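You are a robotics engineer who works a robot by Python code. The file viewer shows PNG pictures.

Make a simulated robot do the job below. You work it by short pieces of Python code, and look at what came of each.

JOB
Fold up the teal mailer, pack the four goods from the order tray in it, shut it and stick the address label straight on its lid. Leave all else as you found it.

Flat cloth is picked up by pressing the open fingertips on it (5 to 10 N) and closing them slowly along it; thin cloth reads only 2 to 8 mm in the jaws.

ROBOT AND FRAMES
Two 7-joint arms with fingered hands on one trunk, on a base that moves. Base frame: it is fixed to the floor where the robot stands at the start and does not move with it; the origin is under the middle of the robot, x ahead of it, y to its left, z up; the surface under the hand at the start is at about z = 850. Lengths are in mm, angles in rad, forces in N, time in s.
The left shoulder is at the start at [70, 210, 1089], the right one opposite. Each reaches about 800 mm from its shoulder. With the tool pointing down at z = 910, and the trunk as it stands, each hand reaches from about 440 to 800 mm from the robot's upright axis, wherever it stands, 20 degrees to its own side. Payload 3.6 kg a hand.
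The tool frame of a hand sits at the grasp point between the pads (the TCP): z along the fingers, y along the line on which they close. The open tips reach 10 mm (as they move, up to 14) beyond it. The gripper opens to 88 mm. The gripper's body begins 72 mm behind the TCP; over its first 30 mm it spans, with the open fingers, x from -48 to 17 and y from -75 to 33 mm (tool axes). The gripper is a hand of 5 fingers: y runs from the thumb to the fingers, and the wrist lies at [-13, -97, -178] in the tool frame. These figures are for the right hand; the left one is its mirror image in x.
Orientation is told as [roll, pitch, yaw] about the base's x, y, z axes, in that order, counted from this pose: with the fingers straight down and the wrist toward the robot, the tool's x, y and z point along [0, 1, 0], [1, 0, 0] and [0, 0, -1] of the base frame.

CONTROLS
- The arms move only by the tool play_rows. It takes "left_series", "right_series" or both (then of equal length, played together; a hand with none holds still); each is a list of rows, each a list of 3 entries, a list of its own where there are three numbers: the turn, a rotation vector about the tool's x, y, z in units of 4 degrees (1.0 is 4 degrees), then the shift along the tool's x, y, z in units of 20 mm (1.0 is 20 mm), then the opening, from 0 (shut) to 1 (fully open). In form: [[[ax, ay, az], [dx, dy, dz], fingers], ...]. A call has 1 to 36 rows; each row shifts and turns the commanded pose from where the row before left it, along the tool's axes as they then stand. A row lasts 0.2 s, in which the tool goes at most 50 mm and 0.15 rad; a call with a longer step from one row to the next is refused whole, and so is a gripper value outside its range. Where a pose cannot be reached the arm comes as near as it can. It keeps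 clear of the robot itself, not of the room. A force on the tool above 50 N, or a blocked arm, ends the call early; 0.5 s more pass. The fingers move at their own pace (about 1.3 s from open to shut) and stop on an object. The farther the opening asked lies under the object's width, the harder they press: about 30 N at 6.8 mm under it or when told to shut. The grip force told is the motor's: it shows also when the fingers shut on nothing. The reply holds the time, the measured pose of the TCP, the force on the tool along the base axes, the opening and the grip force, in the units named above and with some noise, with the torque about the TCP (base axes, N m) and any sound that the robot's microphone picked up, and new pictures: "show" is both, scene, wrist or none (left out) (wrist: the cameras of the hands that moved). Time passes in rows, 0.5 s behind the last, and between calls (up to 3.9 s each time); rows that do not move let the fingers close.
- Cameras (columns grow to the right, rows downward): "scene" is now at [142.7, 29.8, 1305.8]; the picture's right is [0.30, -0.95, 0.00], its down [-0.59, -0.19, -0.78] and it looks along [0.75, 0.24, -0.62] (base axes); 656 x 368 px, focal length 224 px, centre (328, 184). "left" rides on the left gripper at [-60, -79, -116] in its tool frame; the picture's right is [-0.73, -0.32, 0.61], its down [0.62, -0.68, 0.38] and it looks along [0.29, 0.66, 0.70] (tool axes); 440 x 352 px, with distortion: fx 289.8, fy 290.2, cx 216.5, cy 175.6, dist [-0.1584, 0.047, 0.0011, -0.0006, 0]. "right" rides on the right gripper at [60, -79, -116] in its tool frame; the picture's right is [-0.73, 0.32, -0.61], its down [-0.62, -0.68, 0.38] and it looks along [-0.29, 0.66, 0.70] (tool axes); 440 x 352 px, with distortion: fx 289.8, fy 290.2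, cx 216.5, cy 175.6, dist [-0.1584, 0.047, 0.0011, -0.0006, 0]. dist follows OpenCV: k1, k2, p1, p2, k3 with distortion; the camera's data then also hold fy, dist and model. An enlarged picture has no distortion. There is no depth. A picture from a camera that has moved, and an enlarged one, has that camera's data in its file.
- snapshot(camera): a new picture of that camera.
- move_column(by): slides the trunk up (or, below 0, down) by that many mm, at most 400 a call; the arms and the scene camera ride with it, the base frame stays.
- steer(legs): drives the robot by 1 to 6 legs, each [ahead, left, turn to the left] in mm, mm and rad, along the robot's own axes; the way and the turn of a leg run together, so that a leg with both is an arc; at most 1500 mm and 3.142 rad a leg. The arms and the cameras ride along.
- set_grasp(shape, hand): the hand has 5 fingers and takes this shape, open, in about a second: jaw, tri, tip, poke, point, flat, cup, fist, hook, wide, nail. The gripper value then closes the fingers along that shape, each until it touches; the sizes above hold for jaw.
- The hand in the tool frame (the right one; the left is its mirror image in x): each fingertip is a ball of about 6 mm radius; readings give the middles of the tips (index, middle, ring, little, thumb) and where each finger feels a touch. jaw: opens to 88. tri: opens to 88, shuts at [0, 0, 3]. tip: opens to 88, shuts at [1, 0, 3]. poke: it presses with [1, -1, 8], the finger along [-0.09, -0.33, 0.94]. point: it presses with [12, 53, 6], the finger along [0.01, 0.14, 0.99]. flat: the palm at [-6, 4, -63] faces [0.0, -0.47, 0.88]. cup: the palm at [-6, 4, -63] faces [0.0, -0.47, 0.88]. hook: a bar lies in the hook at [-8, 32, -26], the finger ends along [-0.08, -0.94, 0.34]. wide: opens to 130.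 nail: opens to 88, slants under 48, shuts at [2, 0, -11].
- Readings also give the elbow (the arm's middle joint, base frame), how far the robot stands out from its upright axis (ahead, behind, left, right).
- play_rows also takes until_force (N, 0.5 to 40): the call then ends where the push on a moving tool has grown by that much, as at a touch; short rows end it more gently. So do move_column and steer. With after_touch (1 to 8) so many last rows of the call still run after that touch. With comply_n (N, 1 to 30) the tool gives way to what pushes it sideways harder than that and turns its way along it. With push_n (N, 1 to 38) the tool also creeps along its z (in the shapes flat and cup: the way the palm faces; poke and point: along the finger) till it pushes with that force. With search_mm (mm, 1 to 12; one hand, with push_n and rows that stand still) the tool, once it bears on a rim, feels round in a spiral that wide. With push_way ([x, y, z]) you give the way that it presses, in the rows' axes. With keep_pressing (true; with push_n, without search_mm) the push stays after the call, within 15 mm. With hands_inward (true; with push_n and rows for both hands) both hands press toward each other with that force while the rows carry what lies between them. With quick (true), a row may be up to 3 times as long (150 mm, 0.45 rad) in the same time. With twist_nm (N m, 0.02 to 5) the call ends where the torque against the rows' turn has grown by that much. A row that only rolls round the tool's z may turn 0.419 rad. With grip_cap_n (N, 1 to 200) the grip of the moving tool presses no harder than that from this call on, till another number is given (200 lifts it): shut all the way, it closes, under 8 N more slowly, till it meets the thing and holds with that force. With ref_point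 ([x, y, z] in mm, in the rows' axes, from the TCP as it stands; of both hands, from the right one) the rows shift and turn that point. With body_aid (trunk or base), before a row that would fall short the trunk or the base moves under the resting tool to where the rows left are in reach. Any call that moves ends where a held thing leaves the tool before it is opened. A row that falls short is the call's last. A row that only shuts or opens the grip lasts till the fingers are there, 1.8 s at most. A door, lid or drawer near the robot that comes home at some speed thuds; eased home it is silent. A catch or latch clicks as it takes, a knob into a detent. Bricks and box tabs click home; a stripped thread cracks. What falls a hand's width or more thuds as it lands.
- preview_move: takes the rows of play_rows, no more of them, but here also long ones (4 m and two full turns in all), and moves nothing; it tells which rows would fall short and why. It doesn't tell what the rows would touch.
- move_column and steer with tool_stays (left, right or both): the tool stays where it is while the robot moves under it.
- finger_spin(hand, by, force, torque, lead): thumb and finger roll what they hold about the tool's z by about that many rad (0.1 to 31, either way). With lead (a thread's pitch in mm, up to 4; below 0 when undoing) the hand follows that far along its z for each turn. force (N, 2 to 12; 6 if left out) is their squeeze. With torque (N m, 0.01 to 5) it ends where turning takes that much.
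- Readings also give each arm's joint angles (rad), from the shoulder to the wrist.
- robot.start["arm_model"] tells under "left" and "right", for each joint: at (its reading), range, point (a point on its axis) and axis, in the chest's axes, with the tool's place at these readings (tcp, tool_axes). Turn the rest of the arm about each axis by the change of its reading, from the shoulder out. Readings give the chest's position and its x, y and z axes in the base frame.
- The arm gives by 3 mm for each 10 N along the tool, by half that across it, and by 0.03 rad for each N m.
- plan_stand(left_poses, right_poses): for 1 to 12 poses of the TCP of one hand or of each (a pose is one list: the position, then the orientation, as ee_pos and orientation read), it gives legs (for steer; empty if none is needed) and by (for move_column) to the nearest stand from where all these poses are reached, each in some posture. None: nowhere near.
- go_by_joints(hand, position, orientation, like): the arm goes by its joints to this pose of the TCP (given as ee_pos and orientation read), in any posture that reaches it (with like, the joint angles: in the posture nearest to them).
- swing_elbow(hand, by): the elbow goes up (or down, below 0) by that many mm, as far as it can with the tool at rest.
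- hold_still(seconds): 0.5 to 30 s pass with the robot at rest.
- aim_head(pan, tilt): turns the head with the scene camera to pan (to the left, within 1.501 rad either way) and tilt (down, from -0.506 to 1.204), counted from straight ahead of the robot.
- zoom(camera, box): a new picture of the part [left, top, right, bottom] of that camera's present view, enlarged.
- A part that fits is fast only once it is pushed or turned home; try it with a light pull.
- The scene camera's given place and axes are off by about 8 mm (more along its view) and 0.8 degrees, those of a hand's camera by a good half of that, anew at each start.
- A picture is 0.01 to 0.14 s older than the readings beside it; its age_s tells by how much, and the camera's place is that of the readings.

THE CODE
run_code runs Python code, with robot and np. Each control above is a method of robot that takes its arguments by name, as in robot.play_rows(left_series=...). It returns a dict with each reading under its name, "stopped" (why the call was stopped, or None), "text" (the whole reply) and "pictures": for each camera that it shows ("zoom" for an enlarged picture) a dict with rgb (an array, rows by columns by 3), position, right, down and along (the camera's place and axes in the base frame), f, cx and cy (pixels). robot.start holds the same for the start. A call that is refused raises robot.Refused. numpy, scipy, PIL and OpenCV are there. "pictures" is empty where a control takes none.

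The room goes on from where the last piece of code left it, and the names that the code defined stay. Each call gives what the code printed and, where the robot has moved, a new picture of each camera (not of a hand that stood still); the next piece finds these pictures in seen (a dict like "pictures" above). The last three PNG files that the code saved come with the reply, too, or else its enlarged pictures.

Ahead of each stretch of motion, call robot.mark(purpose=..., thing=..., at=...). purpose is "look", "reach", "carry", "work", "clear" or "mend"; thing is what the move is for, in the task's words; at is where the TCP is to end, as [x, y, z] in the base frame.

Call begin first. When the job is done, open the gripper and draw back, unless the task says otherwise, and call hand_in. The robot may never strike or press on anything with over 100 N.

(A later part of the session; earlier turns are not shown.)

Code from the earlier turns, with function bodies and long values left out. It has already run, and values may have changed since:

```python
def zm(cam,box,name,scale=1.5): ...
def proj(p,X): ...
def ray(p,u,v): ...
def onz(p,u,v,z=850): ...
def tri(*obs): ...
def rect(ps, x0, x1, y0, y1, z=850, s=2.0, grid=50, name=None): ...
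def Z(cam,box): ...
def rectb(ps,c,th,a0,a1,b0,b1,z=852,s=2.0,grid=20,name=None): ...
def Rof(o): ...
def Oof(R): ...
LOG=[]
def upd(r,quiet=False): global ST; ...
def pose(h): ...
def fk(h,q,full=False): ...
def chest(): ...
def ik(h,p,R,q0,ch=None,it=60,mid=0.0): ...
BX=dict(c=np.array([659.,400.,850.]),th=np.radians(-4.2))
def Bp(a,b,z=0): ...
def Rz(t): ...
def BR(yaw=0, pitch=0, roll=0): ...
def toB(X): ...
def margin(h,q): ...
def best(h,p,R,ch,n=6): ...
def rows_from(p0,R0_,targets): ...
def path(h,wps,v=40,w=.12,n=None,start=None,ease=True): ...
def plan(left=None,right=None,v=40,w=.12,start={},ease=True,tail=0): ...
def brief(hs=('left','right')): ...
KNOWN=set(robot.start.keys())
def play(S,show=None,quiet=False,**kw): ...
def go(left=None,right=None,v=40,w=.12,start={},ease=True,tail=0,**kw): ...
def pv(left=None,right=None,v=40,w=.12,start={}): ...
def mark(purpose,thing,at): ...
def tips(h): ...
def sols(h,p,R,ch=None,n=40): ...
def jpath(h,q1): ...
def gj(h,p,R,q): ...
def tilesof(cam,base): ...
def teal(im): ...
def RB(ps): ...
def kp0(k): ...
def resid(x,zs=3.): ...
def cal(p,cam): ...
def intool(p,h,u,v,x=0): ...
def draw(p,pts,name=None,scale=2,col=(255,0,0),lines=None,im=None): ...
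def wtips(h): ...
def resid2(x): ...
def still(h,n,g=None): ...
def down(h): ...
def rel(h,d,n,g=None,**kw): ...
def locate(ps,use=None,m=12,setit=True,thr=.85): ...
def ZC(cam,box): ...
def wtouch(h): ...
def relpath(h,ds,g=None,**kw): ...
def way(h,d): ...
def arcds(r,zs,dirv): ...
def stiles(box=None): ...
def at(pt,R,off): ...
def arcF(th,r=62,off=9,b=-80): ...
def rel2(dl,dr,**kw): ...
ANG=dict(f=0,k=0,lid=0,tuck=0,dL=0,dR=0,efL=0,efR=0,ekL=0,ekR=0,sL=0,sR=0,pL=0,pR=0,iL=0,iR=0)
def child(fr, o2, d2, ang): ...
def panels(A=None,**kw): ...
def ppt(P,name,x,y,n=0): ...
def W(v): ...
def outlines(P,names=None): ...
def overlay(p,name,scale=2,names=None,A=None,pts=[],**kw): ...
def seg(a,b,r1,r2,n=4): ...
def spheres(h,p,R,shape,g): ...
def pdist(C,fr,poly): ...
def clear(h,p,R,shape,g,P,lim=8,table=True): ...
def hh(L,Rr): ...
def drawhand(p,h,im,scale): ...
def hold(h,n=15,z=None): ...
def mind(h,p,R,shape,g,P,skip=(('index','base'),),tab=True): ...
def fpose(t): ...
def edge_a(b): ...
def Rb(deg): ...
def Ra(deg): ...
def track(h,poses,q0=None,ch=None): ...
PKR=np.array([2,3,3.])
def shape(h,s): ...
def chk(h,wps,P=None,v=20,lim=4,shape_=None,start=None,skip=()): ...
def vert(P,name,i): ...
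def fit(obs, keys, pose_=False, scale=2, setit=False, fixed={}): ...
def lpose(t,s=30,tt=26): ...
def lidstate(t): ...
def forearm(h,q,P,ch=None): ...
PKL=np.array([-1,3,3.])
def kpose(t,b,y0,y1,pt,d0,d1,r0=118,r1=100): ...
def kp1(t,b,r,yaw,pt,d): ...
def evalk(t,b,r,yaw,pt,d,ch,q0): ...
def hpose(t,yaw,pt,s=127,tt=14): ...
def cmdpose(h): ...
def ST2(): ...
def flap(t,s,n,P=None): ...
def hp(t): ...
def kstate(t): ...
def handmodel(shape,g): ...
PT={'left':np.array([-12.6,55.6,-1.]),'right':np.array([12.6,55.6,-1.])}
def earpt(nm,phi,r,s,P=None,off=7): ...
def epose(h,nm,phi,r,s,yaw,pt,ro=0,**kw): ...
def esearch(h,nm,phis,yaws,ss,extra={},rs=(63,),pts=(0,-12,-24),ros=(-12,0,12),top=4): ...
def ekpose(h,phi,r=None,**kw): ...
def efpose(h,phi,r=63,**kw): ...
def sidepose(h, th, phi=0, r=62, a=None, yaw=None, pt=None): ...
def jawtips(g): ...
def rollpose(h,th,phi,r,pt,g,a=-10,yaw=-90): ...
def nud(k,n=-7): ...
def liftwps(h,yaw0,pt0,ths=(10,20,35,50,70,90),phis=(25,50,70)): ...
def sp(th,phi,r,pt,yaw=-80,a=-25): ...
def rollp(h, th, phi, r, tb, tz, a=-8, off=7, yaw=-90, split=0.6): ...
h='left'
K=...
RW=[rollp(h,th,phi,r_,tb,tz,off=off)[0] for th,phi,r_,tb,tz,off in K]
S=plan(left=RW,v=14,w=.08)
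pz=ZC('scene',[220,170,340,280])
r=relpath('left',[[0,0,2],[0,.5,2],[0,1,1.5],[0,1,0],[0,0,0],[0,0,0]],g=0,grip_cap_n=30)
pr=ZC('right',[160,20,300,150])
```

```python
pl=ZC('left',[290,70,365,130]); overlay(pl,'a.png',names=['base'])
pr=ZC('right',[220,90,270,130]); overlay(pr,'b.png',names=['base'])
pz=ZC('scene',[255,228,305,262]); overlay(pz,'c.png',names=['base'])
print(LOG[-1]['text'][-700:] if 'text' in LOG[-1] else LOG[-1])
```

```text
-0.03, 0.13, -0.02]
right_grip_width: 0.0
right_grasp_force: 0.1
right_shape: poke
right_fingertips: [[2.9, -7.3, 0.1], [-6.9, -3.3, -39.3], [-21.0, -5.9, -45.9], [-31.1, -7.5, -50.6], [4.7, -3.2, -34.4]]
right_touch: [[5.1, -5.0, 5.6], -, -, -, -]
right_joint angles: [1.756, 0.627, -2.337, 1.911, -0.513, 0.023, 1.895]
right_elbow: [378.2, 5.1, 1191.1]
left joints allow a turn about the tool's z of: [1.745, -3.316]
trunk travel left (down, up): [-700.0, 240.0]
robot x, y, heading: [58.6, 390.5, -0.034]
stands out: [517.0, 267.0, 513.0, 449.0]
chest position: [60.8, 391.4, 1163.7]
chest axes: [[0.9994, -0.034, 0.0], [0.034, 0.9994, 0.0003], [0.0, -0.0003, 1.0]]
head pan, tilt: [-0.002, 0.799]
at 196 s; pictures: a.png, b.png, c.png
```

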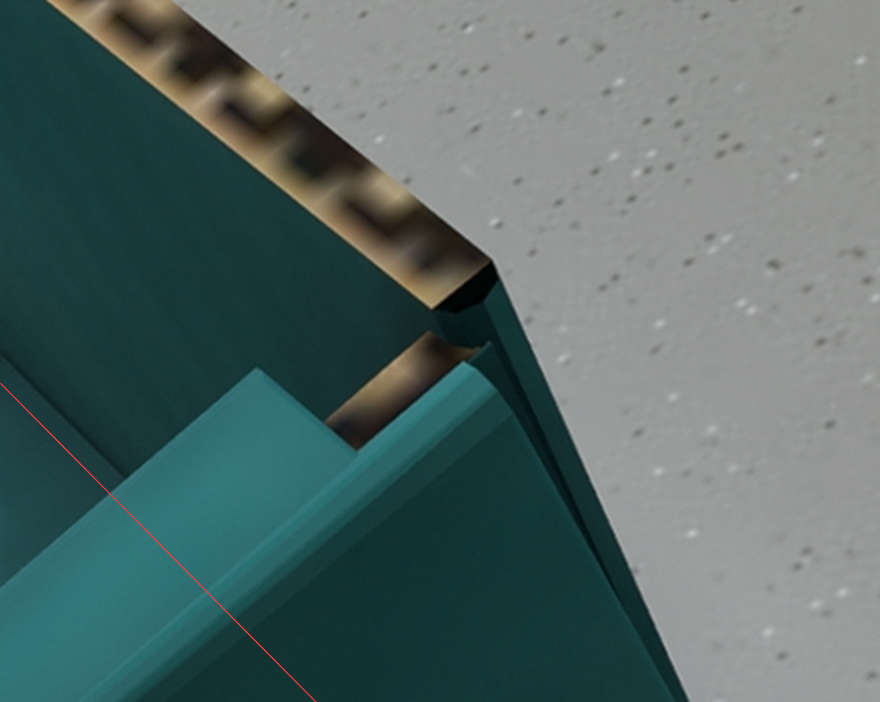

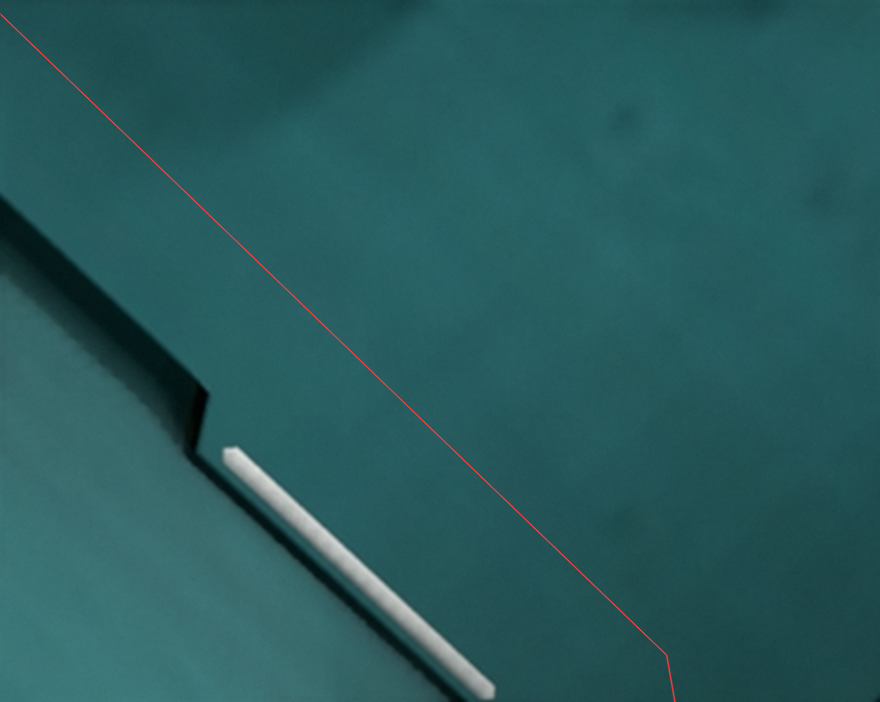

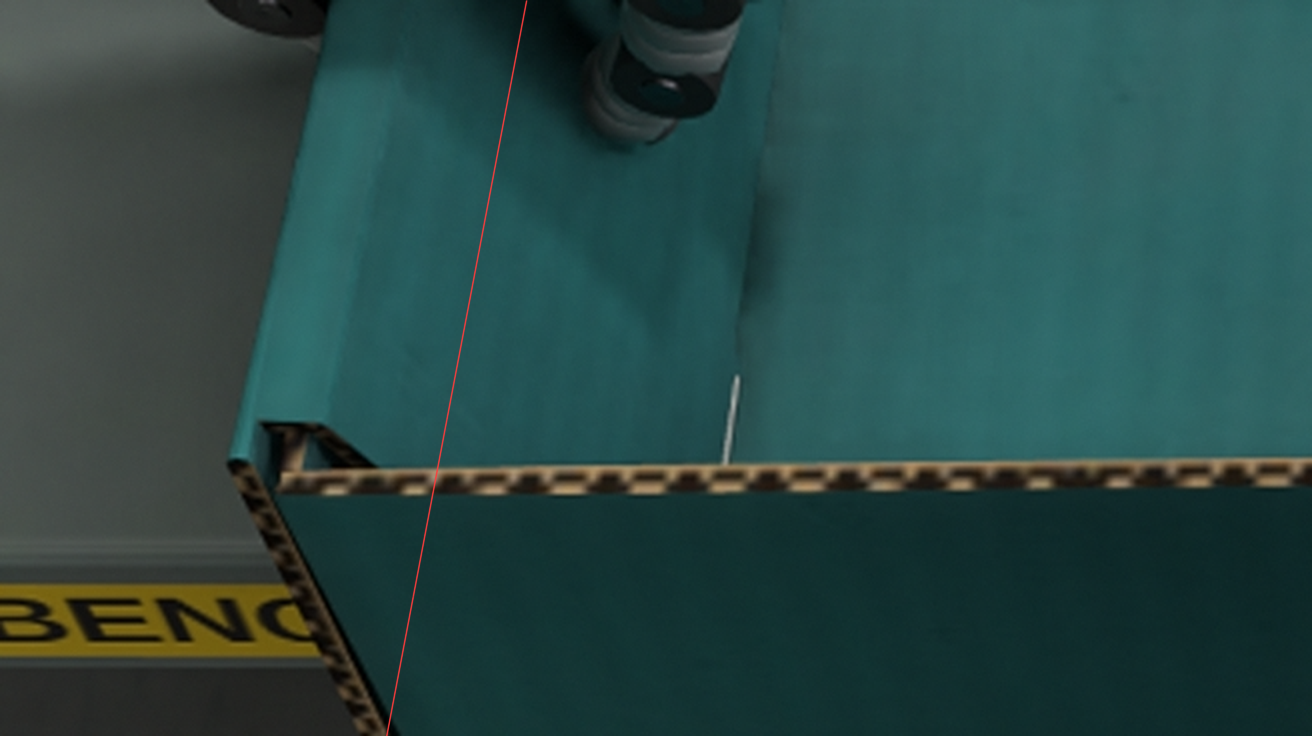

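```python
rows=[[[-.6,0,0],[0,0,-.03],0]]*5+[[[0,0,0],[0,0,0],0]]*2
r=play({'left_series':rows},ref_point=[-.5,-7.3,.4])
print([toB(x).round(1) for x in wtips('left')],wtouch('left')); brief(['right'])
pr=ZC('right',[160,20,300,150]); overlay(pr,'a.png',sL=90,pL=90,iL=90,names=['base','iL'])
```

```text
t 197.9 stopped: None {'left_mean force': [-1.8, -3.36, -0.17], 'left_touch': [[-5.0, 7.4, 2.6], [8.0, 6.3, 1.9], [22.6, 7.8, -1.6], [36.0, 9.2, -11.4], [-1.4, -2.5, -0.4]], 'right_mean force': [0.99, 3.48, 21.25], 'right_still pressing with': 22, 'right_touch': [[6.4, -6.2, 6.1], None, None, None, None], "left joints allow a turn about the tool's z of": [2.094, -0.524]}
l B [ -7.2 112.3  45.7] rpy [ -0.5 -11.2 -90.1] F [-1.2 -3.6 -0.4] w 9.9 g 30.2 mar [1.72 1.43 1.05 0.7  0.75 0.54 1.89] {'left_touch': [[-5.0, 7.4, 2.6], [8.0, 6.3, 1.9], [22.6, 7.8, -1.6], [36.0, 9.2, -11.4], [-1.4, -2.5, -0.4]]}
[array([-11.5, 102. ,  44.4]), array([  1.2, 102.2,  44.6]), array([ 16.1, 102.4,  48.1]), array([ 28.7, 101.9,  58.3]), array([ -8.3, 117.9,  45. ])] [array([-12.3, 104.5,  44.6]), array([  0.7, 105.7,  45. ]), array([ 15.4, 104.9,  48.6]), array([ 28.8, 105.4,  58.4]), array([ -8.6, 114.8,  45.6])]
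r B [ -0.2 -64.8  10.6] rpy [ -4.3 -13.9  77.6] F [ 0.6  3.6 21.4] w 0.0 g 0.1 mar [1.21 1.03 0.23 0.6  2.35 1.39 1.11] {'right_touch': [[6.4, -6.2, 6.1], None, None, None, None]}
at 198 s; pictures: scene, left, a.png
```

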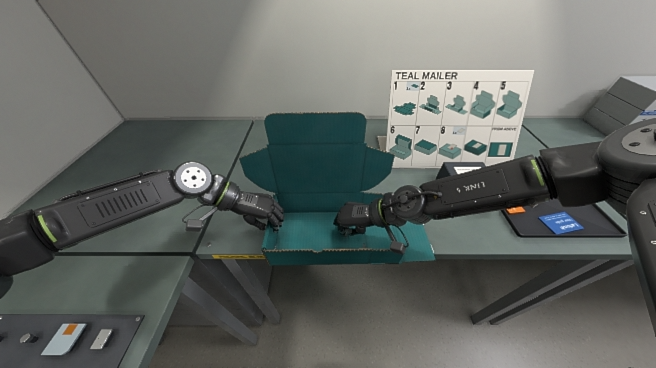

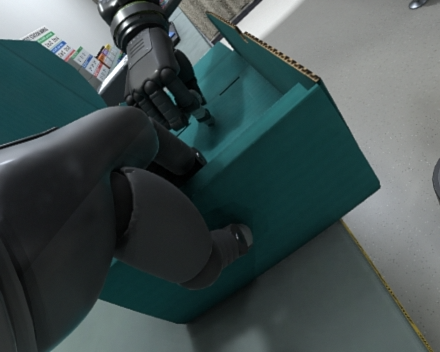

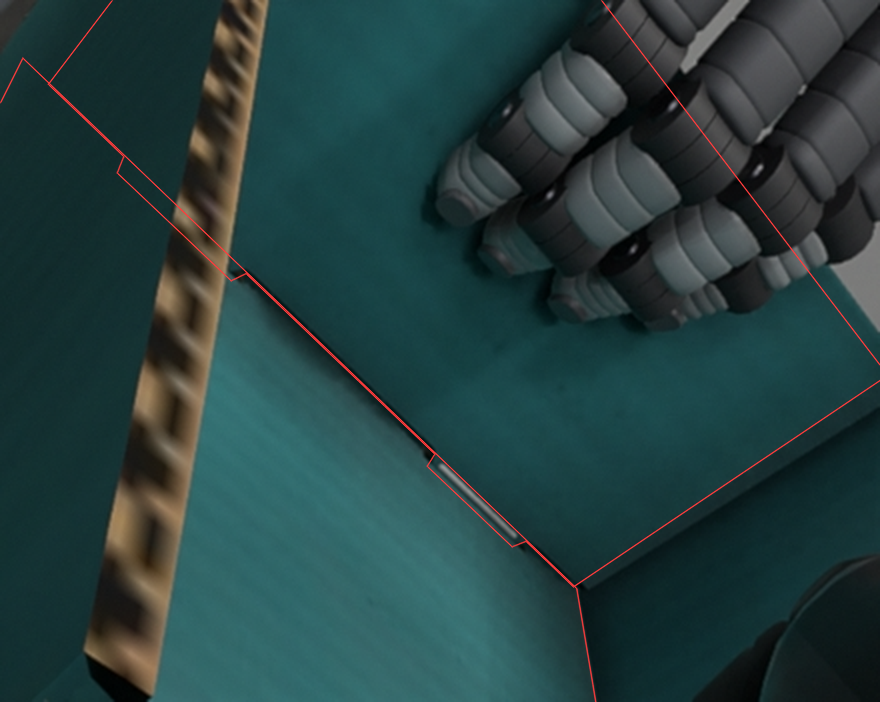

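```python
print([l for l in r['text'].split('\n') if 'sound' in l.lower() or 'click' in l.lower() or 'hear' in l.lower()], KNOWN)
pr=ZC('right',[215,85,265,125]); overlay(pr,'b.png',names=['base'])
pz=ZC('scene',[255,218,305,252]); overlay(pz,'c.png',names=['base'])
```

```text
[] {'right_ft_torque', 'arm_model', 'left_grip_width', 'stopped', 'head pan, tilt', 'right_joint angles', 'chest axes', 'right_orientation', 'left_shape', 'left_fingertips', 'right_shape', 'left_ee_pos', 'robot x, y, heading', 'right_grip_width', 'left_elbow', 'right_elbow', 'time_s', 'left_joint angles', 'trunk travel left (down, up)', 'left_grasp_force', 'left_force', 'right_grasp_force', 'right_fingertips', 'right_force', 'text', 'right_ee_pos', 'stands out', 'left_orientation', 'pictures', 'chest position', 'left_ft_torque'}
at 198 s; pictures: b.png, c.png
```

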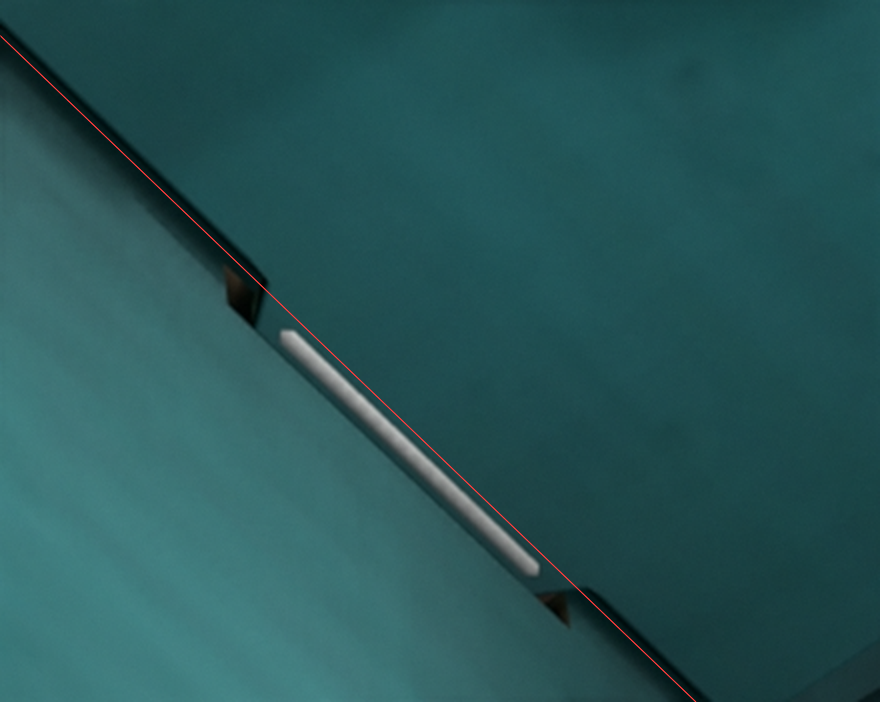

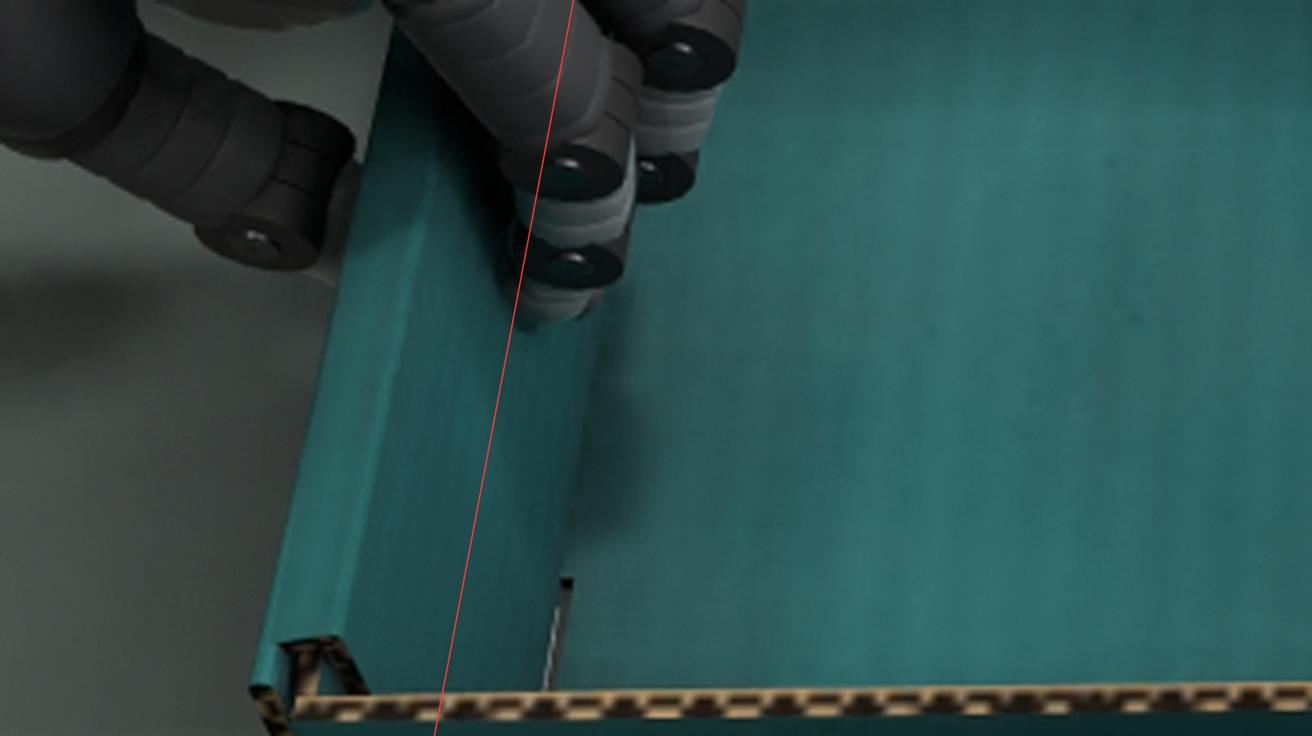

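```python
rows=[[[.6,0,0],[0,-.01,.04],0]]*4+[[[0,0,0],[0,0,0],0]]*2
r=play({'left_series':rows},ref_point=[-1.4,-2.5,-.4])
print([toB(x).round(1) for x in wtips('left')],wtouch('left')); brief(['right'])
pr=ZC('right',[215,85,265,125]); overlay(pr,'b.png',names=['base'])
```

```text
t 199.7 stopped: None {'left_mean force': [-0.52, -4.49, 5.01], 'left_touch': [[-5.2, 6.6, 3.5], [8.0, 6.5, 1.7], [23.2, 6.2, -0.8], [35.5, 6.3, -9.8], [-1.0, -4.0, -0.6]], 'right_mean force': [1.1, 3.13, 21.7], 'right_still pressing with': 22, 'right_touch': [[5.9, -6.4, 5.6], None, None, None, None], "left joints allow a turn about the tool's z of": [2.269, -3.491]}
l B [ -7.1 113.   44.7] rpy [  0.   -2.  -90.4] F [ 0.4 -5.   4.3] w 9.7 g 29.9 mar [1.62 1.39 0.98 0.66 0.94 0.48 2.09] {'left_touch': [[-5.2, 6.6, 3.5], [8.0, 6.5, 1.7], [23.2, 6.2, -0.8], [35.5, 6.3, -9.8], [-1.0, -4.0, -0.6]]}
[array([-12. , 104.1,  42.3]), array([  2.3, 102.4,  43.3]), array([ 16.1, 102.9,  45.7]), array([ 29.7, 104.1,  54.9]), array([ -8.4, 121.1,  44.2])] [array([-12.3, 106.3,  41.4]), array([  0.9, 106.4,  43.2]), array([ 16.1, 106.7,  45.7]), array([ 28.4, 106.8,  54.7]), array([ -8. , 117. ,  45.2])]
r B [ -0.4 -65.3  10.7] rpy [ -4.3 -13.9  77.6] F [ 0.8  3.1 23.3] w 0.0 g 0.0 mar [1.21 1.03 0.23 0.6  2.35 1.39 1.11] {'right_touch': [[5.9, -6.4, 5.6], None, None, None, None]}
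at 200 s; pictures: scene, left, b.png
```

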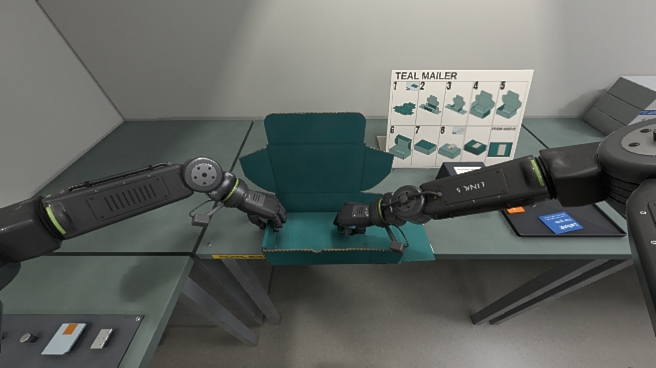

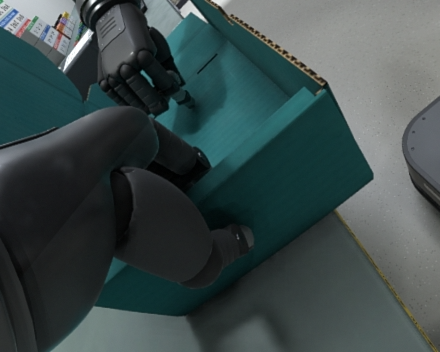

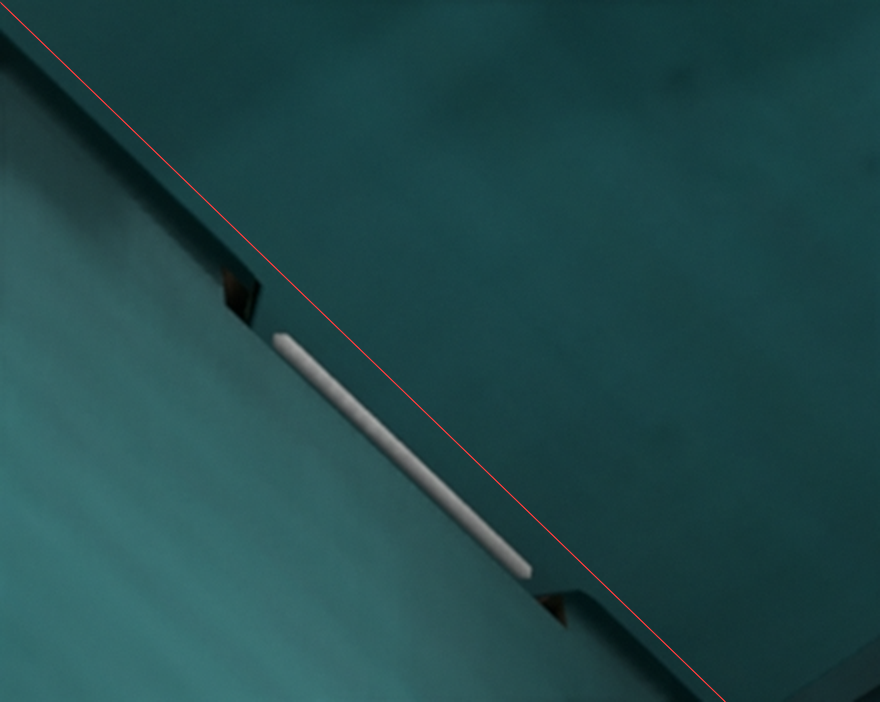

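```python
mark('clear','left inner wall of the teal mailer',Bp(-8,108,100))
r=relpath('left',[[0,-.6,1],[0,-.6,1],[0,0,0],[0,0,0]],g=[.12,.18,.24,.24])
print([toB(x).round(1) for x in wtips('left')],wtouch('left')); brief(['right'])
pr=ZC('right',[215,85,265,125]); overlay(pr,'b.png',names=['base'])
pz=ZC('scene',[235,190,325,270]); overlay(pz,'c.png',sL=90,pL=90,iL=90)
```

```text
t 202.2 stopped: None {'left_mean force': [0.17, -0.06, 0.0], 'right_mean force': [0.79, 2.23, 21.89], 'right_still pressing with': 22, 'right_touch': [[5.7, -6.8, 5.9], None, None, None, None], "left joints allow a turn about the tool's z of": [1.745, -3.491], 'heard': 'click, click'}
l B [ -7.2 113.5  46.6] rpy [ -0.1  -2.1 -89.9] F [0.3 0.  0.1] w 22.7 g 0.1 mar [1.59 1.39 0.94 0.66 0.93 0.5  2.1 ] {}
[array([-12. ,  96.7,  44.6]), array([ 3.6, 96.5, 43.7]), array([15.6, 97.2, 46.9]), array([28.4, 95.2, 57.3]), array([ -7.3, 131.9,  43.4])] []
r B [ -0.3 -65.   10.8] rpy [ -4.3 -13.9  77.7] F [-0.3  1.5 22.5] w 0.0 g 0.1 mar [1.21 1.03 0.23 0.6  2.35 1.39 1.11] {'right_touch': [[5.7, -6.8, 5.9], None, None, None, None]}
at 202 s; pictures: scene, left, b.png, c.png
```

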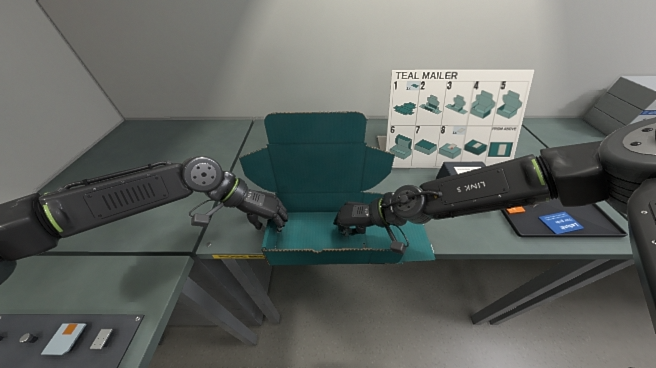

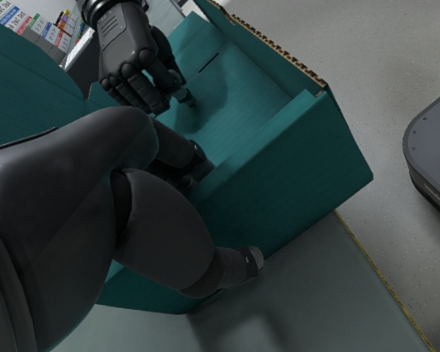

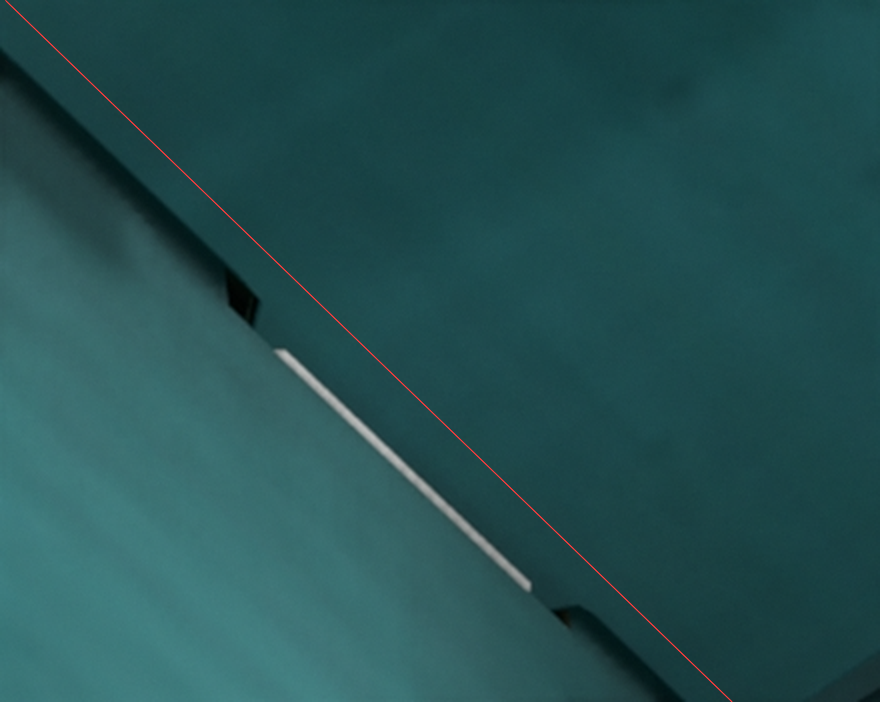

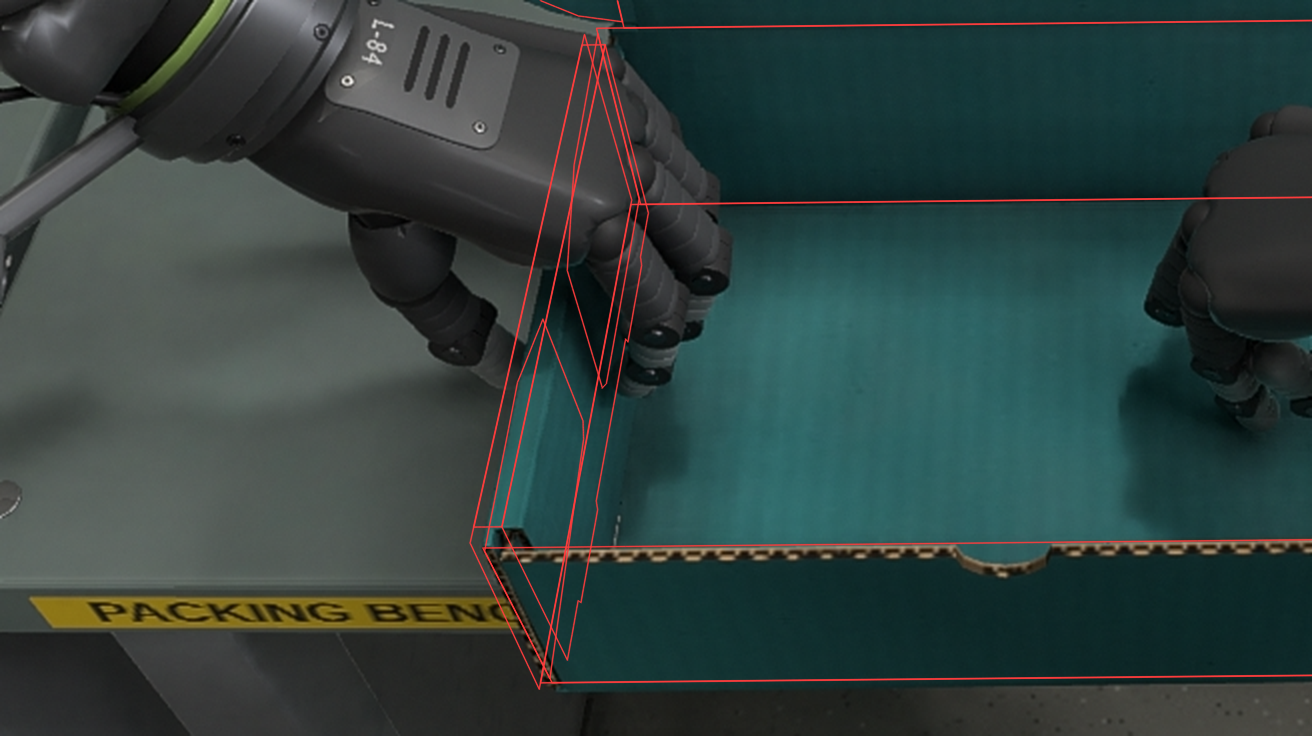

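```python
ANG.update(sL=90,pL=90,iL=90,efL=90,ekL=90)
pz=ZC('scene',[225,95,445,275]); overlay(pz,'a.png')
print(pz['rgb'].shape)
PKL,PKR
```

```text
(368, 656, 3)
at 202 s; pictures: a.png
```

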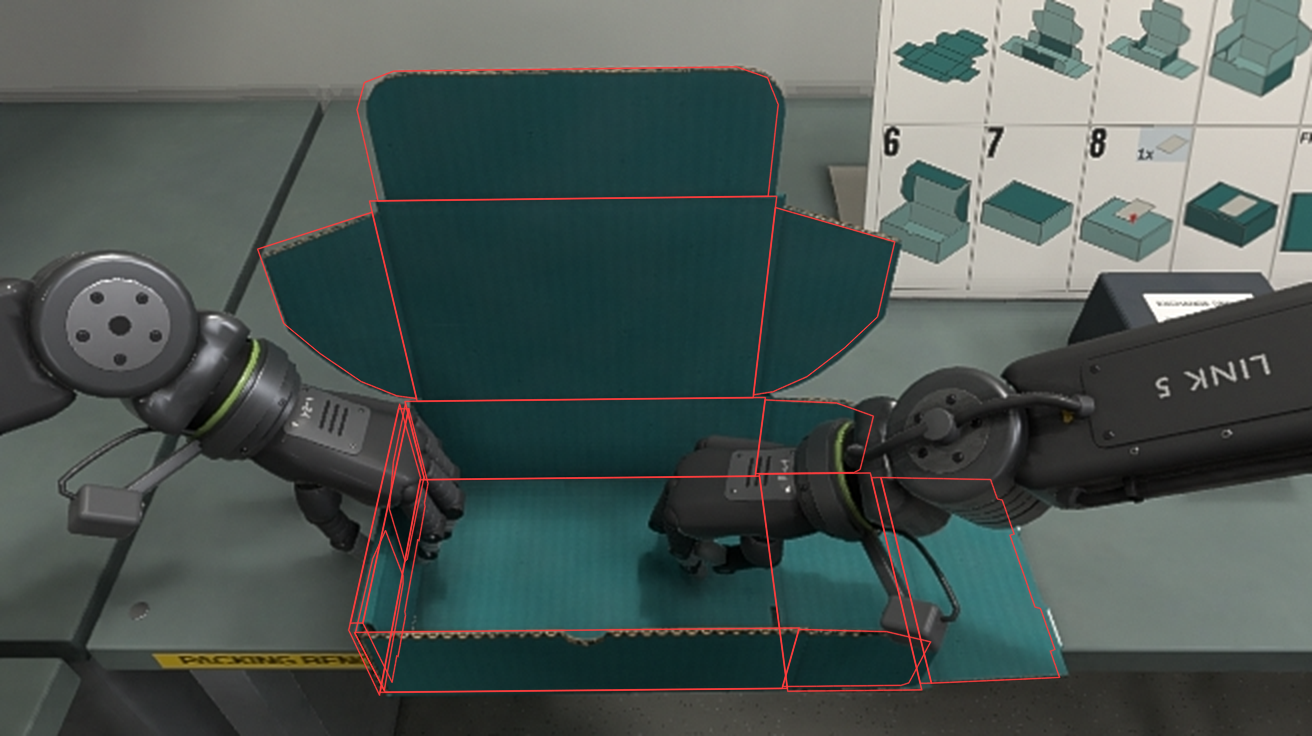

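```python
z1=ZC('scene',[255,240,305,270]); z2=ZC('scene',[390,235,445,270]); overlay(z1,'a.png'); overlay(z2,'b.png')
z3=ZC('scene',[350,135,410,175]); overlay(z3,'c.png')
```

```text
at 202 s; pictures: a.png, b.png, c.png
```

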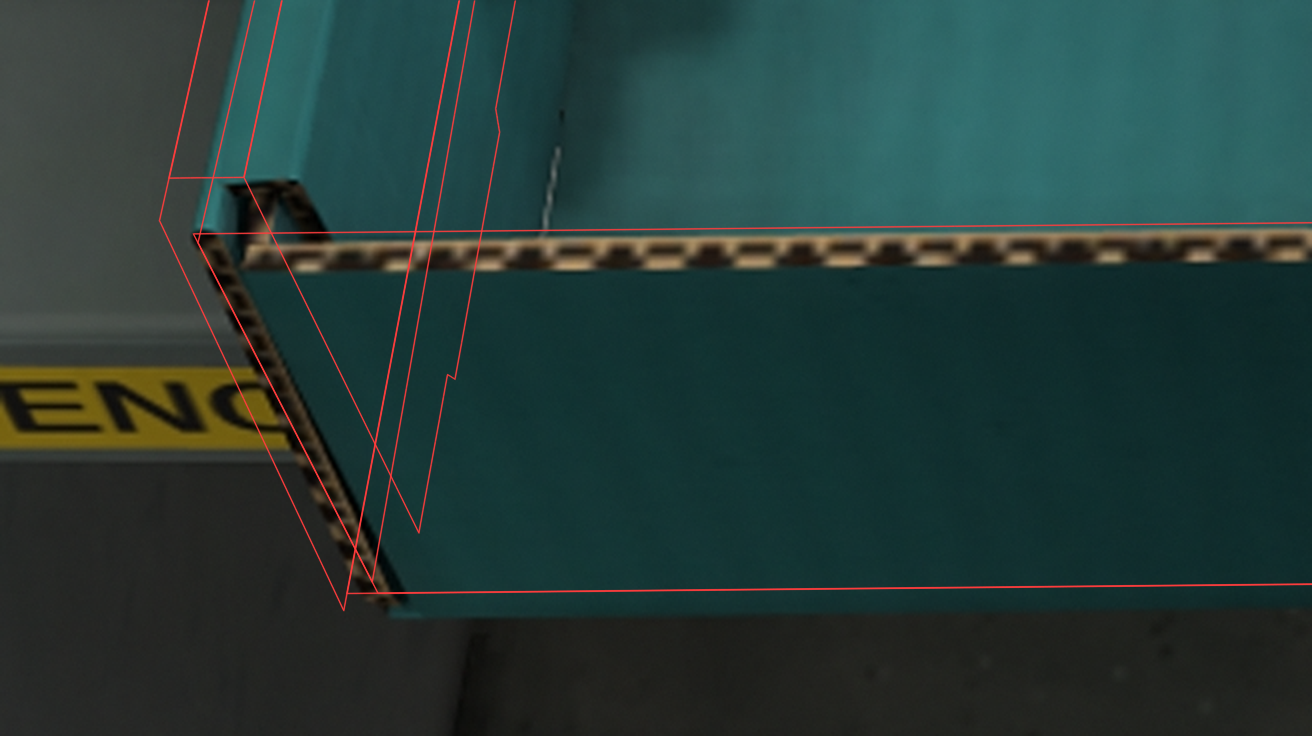

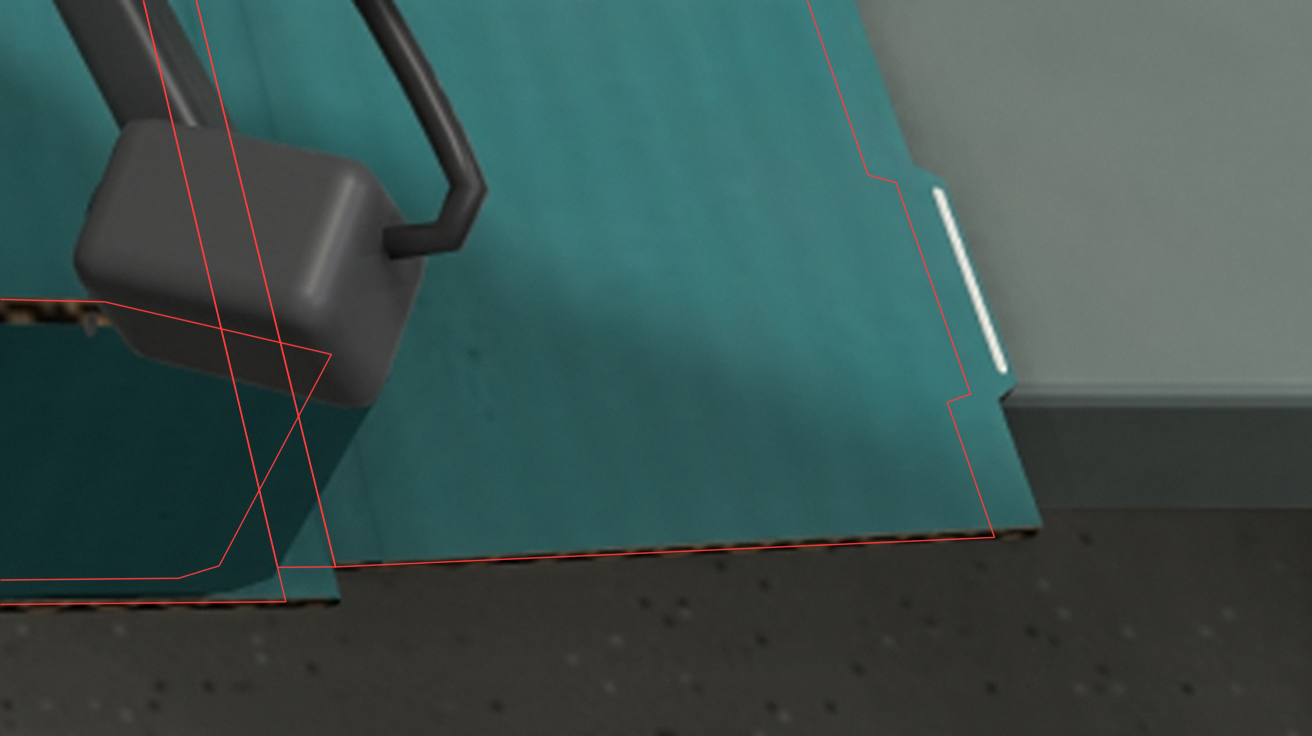

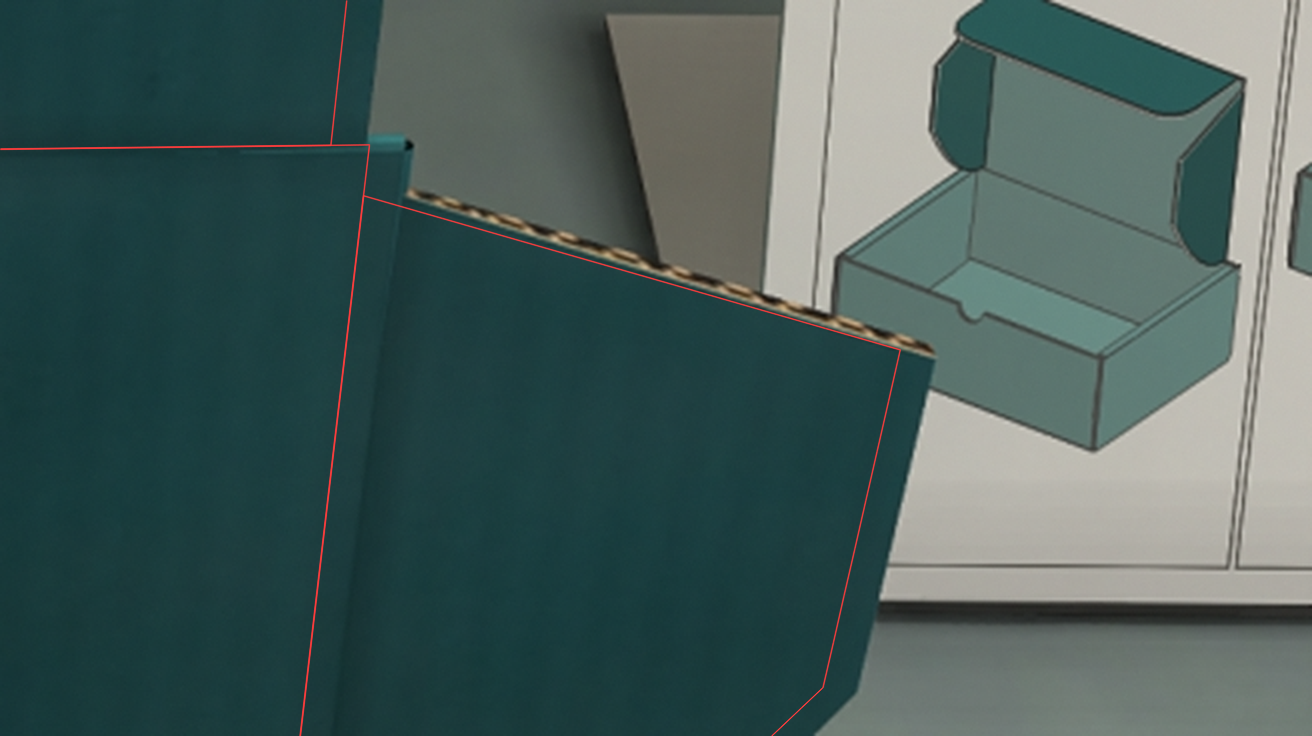

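```python
obs=[(z1,203,235,'sL',(77.2,78)),(z1,248,257,'f',(76.7,-114.8)),(z1,383,612,'sL',(0,78)),(z2,1042,531,'iR',(75,-71.3)),(z2,340,602,'sR',(77.2,-78)),(z3,410,145,'lid',(149.5,-107)),(z3,935,354,'dR',4+1)]
x=fit(obs,['f','k'],pose_=True,setit=True); print(BX)
P=panels()
Rfut=[(*sidepose('right',90,70)[:2],'nail',.55),(*sidepose('right',90,50)[:2],'nail',.55),(*sidepose('right',90,90,r=60,pt=-10)[:2],'nail',.55),(*ekpose('right',133)[:2],'point',1.),(*efpose('right',136)[:2],'point',1.)]
res=[]
for b in(40,50,60):
 for a in(-10,0,10):
  for yaw in(-60,-70,-80,-90):
   for pt in(-12,-6,0):
    for ro in(0,5):
      R=BR(yaw,pt,ro); p=at(Bp(a,b,8.5),R,PKL)
      m=mind('left',p,R,'poke',1.0,P)
      d=min(hh((p,R,'poke',1.),x)[0] for x in Rfut[:2]+Rfut[3:])
      res.append((min(m[0],d),m,d,b,a,yaw,pt,ro))
res.sort(key=lambda x:-x[0])
for x in res[:14]:
    _,m,d,b,a,yaw,pt,ro=x; R=BR(yaw,pt,ro); p=at(Bp(a,b,8.5),R,PKL)
    print(x,track('left',[(p,R)])[0],hh((p,R,'poke',1.),Rfut[2]))
```

```text
{'f': 87.1, 'k': 87.1} pose [-0.69 -4.73  0.18] res mm [1.  0.2 1.2 0.7 1.1 0.4 0.4]
{'c': array([518.81, 404.03, 850.  ]), 'th': np.float64(-0.029652602545291163)}
(23.7, (23.7, 'palm', 'pL'), 28, 40, -10, -60, 0, 5) [(0.44, 4, 0, 0.0)] (4, 'index2', 'index')
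(23.7, (23.7, 'palm', 'pL'), 30, 40, 0, -60, 0, 5) [(0.48, 4, 0, 0.0)] (9, 'index2', 'index')
(21.9, (21.9, 'others', 'k'), 32, 40, 10, -60, 0, 5) [(0.52, 4, 0, 0.0)] (12, 'palm', 'index')
(21.6, (21.6, 'thumb2', 'iL'), 28, 40, -10, -70, 0, 5) [(0.5, 4, 0, 0.0)] (4, 'index2', 'index')
(21.6, (21.6, 'thumb2', 'iL'), 29, 40, 0, -70, 0, 5) [(0.54, 4, 0, 0.0)] (6, 'index2', 'index')
(21.6, (21.6, 'thumb2', 'iL'), 32, 40, 10, -70, 0, 5) [(0.58, 4, 0, 0.0)] (12, 'index2', 'index')
(19.5, (19.5, 'thumb2', 'iL'), 28, 40, -10, -70, 0, 0) [(0.55, 4, 0, 0.0)] (5, 'index2', 'index')
(19.5, (19.5, 'thumb2', 'iL'), 31, 40, 0, -70, 0, 0) [(0.59, 4, 0, 0.0)] (10, 'index2', 'index')
(19.4, (19.4, 'palm', 'iL'), 29, 40, -10, -60, 0, 0) [(0.49, 4, 0, 0.0)] (7, 'index2', 'index')
(19.4, (19.4, 'palm', 'iL'), 32, 40, 0, -60, 0, 0) [(0.53, 4, 0, 0.0)] (13, 'palm', 'index2')
(19.2, (19.2, 'others', 'k'), 35, 40, 10, -70, 0, 0) [(0.64, 4, 0, 0.0)] (17, 'palm', 'index')
(18.5, (18.5, 'others', 'k'), 35, 40, 10, -60, 0, 0) [(0.57, 4, 0, 0.0)] (17, 'palm', 'index')
(18.2, (18.2, 'thumb2', 'iL'), 28, 40, -10, -80, 0, 5) [(0.56, 4, 0, 0.0)] (5, 'index2', 'index')
(18.2, (18.2, 'thumb2', 'iL'), 28, 40, 0, -80, 0, 5) [(0.6, 4, 0, 0.0)] (5, 'index2', 'index')
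at 202 s; pictures: none, as the robot has not moved
```

```python
LH5=BR(-70,-2,0); ph=at(Bp(5,50,8.5),LH5,PKL)
print(mind('left',ph,LH5,'poke',1.,panels()),hh((ph,LH5,'poke',1.),(*pose('right'),'poke',1.)))
p,R=pose('left'); b0=toB(p)
w1=[(Bp(b0[0],b0[1]+3,82),R,.3),(Bp(-3,92,100),BR(-80,-2),.45),(Bp(2,66,98),BR(-74,-2),.5)]
chk('left',w1,v=10,lim=3)
print(clear('left',w1[-1][0],w1[-1][1],'poke',1.,panels(),10),clear('left',w1[-1][0],w1[-1][1],'jaw',1.,panels(),10))
mark('reach','floor of the teal mailer',ph)
r=go(left=w1,v=30)
shape('left','poke')
w2=[(ph+[0,0,45],LH5),(ph+[0,0,8],LH5)]
chk('left',w2,v=10,lim=6)
r=go(left=w2,v=30)
mark('work','floor of the teal mailer (hold down)',ph)
r=hold('left',22)
```

```text
(7.0, 'thumb2', 'iL') (62, 'index2', 'index2')
left 11 [(0, [('index', 'iL', 1), ('others', 'pL', 3), ('others', 'iL', 1)]), (1, [('index', 'pL', 3), ('index', 'iL', 1), ('index2', 'pL', 3), ('index2', 'iL', 3), ('others', 'pL', 1), ('others', 'iL', 0)]), (2, [('index', 'pL', 2), ('index', 'iL', 1), ('others', 'pL', 2), ('others', 'iL', 1)]), (3, [('index', 'pL', 2), ('index', 'iL', 2), ('others', 'pL', 2), ('others', 'iL', 2)])]
[] [('thumb', 'sL', 8), ('thumb', 'pL', 8), ('thumb', 'iL', 8)]
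t 203.7 stopped: None {'right_still pressing with': 22, 'right_touch': [[5.5, -5.5, 5.7], None, None, None, None], "left joints allow a turn about the tool's z of": [1.745, -3.316]}
l B [ 1.  66.2 98. ] rpy [ -0.1  -1.6 -73.8] F [ 0.4 -0.1 -0.1] w 43.6 g 0.0 mar [1.44 1.32 0.91 0.52 1.19 0.59 2.72] {}
left poke None [[-2.2, 0.8, 3.4], [6.9, -2.9, -34.3], [21.2, -6.4, -41.4], [32.4, -6.8, -47.2], [-11.4, 1.3, -30.1]] 0.0
left 10 []
t 206.8 stopped: None {'right_still pressing with': 22, 'right_touch': [[5.9, -5.8, 6.0], None, None, None, None], "left joints allow a turn about the tool's z of": [2.618, -3.142]}
l B [ 4.6 51.9 17.3] rpy [  0.1  -2.2 -70.3] F [ 0.4  0.  -0.6] w 0.0 g 0.1 mar [1.57 1.25 0.82 0.58 1.4  0.77 2.83] {}
t 209.5 stopped: None {'left_mean force': [2.82, -1.1, 16.26], 'left_still pressing with': 22, 'left_touch': [[-4.4, 0.1, 7.8], None, None, None, None], 'right_mean force': [1.83, 3.08, 20.98], 'right_still pressing with': 22, 'right_touch': [[6.7, -5.3, 6.4], None, None, None, None], "left joints allow a turn about the tool's z of": [2.618, -1.222]}
l B [ 6.6 50.7 11.7] rpy [  0.1  -2.6 -70.3] F [ 3.1 -0.7 21.7] w 0.0 g 0.0 mar [1.59 1.24 0.82 0.6  1.41 0.79 2.82] {'left_touch': [[-4.4, 0.1, 7.8], None, None, None, None]}
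touch [array([ 2.6, 48.8,  3.9]), None, None, None, None]
at 209 s; pictures: scene, left
```

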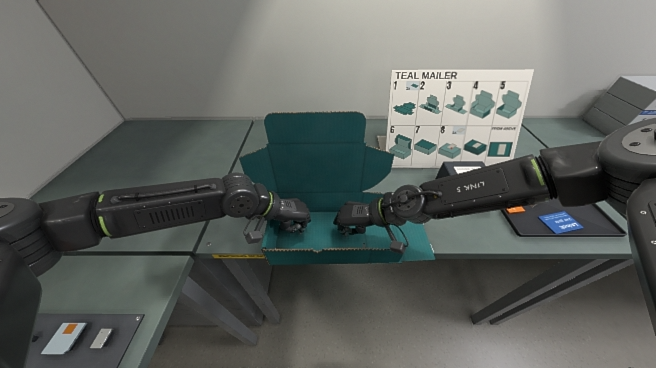

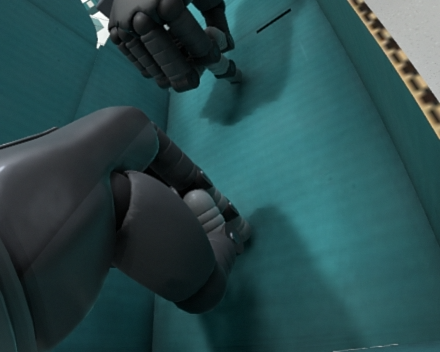

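```python
h='right'
def qq(h,a,b,z,R): return (at(Bp(a,b,z),R,PT[h]),R)
e0=ekpose(h,-4); Re=e0[1]; t0=toB(e0[0]+Re@PT[h]); print(t0)
p,R=pose(h)
up=[(Bp(0,-72,35),R),(Bp(0,-135,62),BR(74,-11,4))]
print(clear(h,up[-1][0],up[-1][1],'point',1.,panels(),12),clear(h,up[-1][0],up[-1][1],'poke',1.,panels(),12))
chk(h,up,v=10,lim=6,start=cmdpose(h))
app=[qq(h,45,-190,38,BR(70,-9,14)),qq(h,76,-203,22,Re),qq(h,t0[0]+1,-197,t0[2]+2.5,Re),qq(h,t0[0],t0[1],t0[2]+2.5,Re)]
sw=[(ekpose(h,f)[0]+[0,0,2.5],ekpose(h,f)[1]) for f in(10,30,45,60,78,95,115,133)]
chk(h,app,v=8,lim=6,shape_='point',start=up[-1])
for f in(0,10,30,45,60,78,95,115,133):
    p_,R_,P=ekpose(h,f); print(f,clear(h,p_+[0,0,2.5],R_,'point',1.,P,5),hh((*pose('left'),'poke',1.),(p_,R_,'point',1.)))
r=pv(right=up+app+sw,v=25,start=ST2())
```

```text
[  88.6  -179.65   15.59]
[] []
right 12 [(0, [('index', 'base', -1), ('index', 'table', 1)])]
right 25 [(23, [('index', 'ekR', 5)]), (24, [('index', 'ekR', 5), ('index2', 'ekR', 6)])]
0 [('index', 'ekR', 0), ('index2', 'ekR', 1)] (209, 'others', 'index')
10 [('index', 'ekR', 0), ('index2', 'ekR', 2)] (206, 'others', 'index')
30 [('index', 'ekR', 0), ('index2', 'ekR', 3)] (196, 'others', 'index')
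45 [('index', 'ekR', 0), ('index2', 'ekR', 4)] (185, 'index2', 'index')
60 [('index', 'ekR', 0)] (172, 'index2', 'index')
78 [('index', 'ekR', 0)] (154, 'index2', 'index')
95 [('index', 'ekR', 0)] (135, 'index2', 'index')
115 [('index', 'ekR', 0)] (114, 'index2', 'index')
133 [('index', 'ekR', 0)] (98, 'others', 'index')
19 rows: every row is in reach
right fingertips at the last pose, as now bent (base frame): [[517.0, 270.0, 850.0], [521.0, 258.0, 887.0], [530.0, 246.0, 893.0], [537.0, 239.0, 897.0], [512.0, 266.0, 883.0]]
at 209 s; pictures: scene
```

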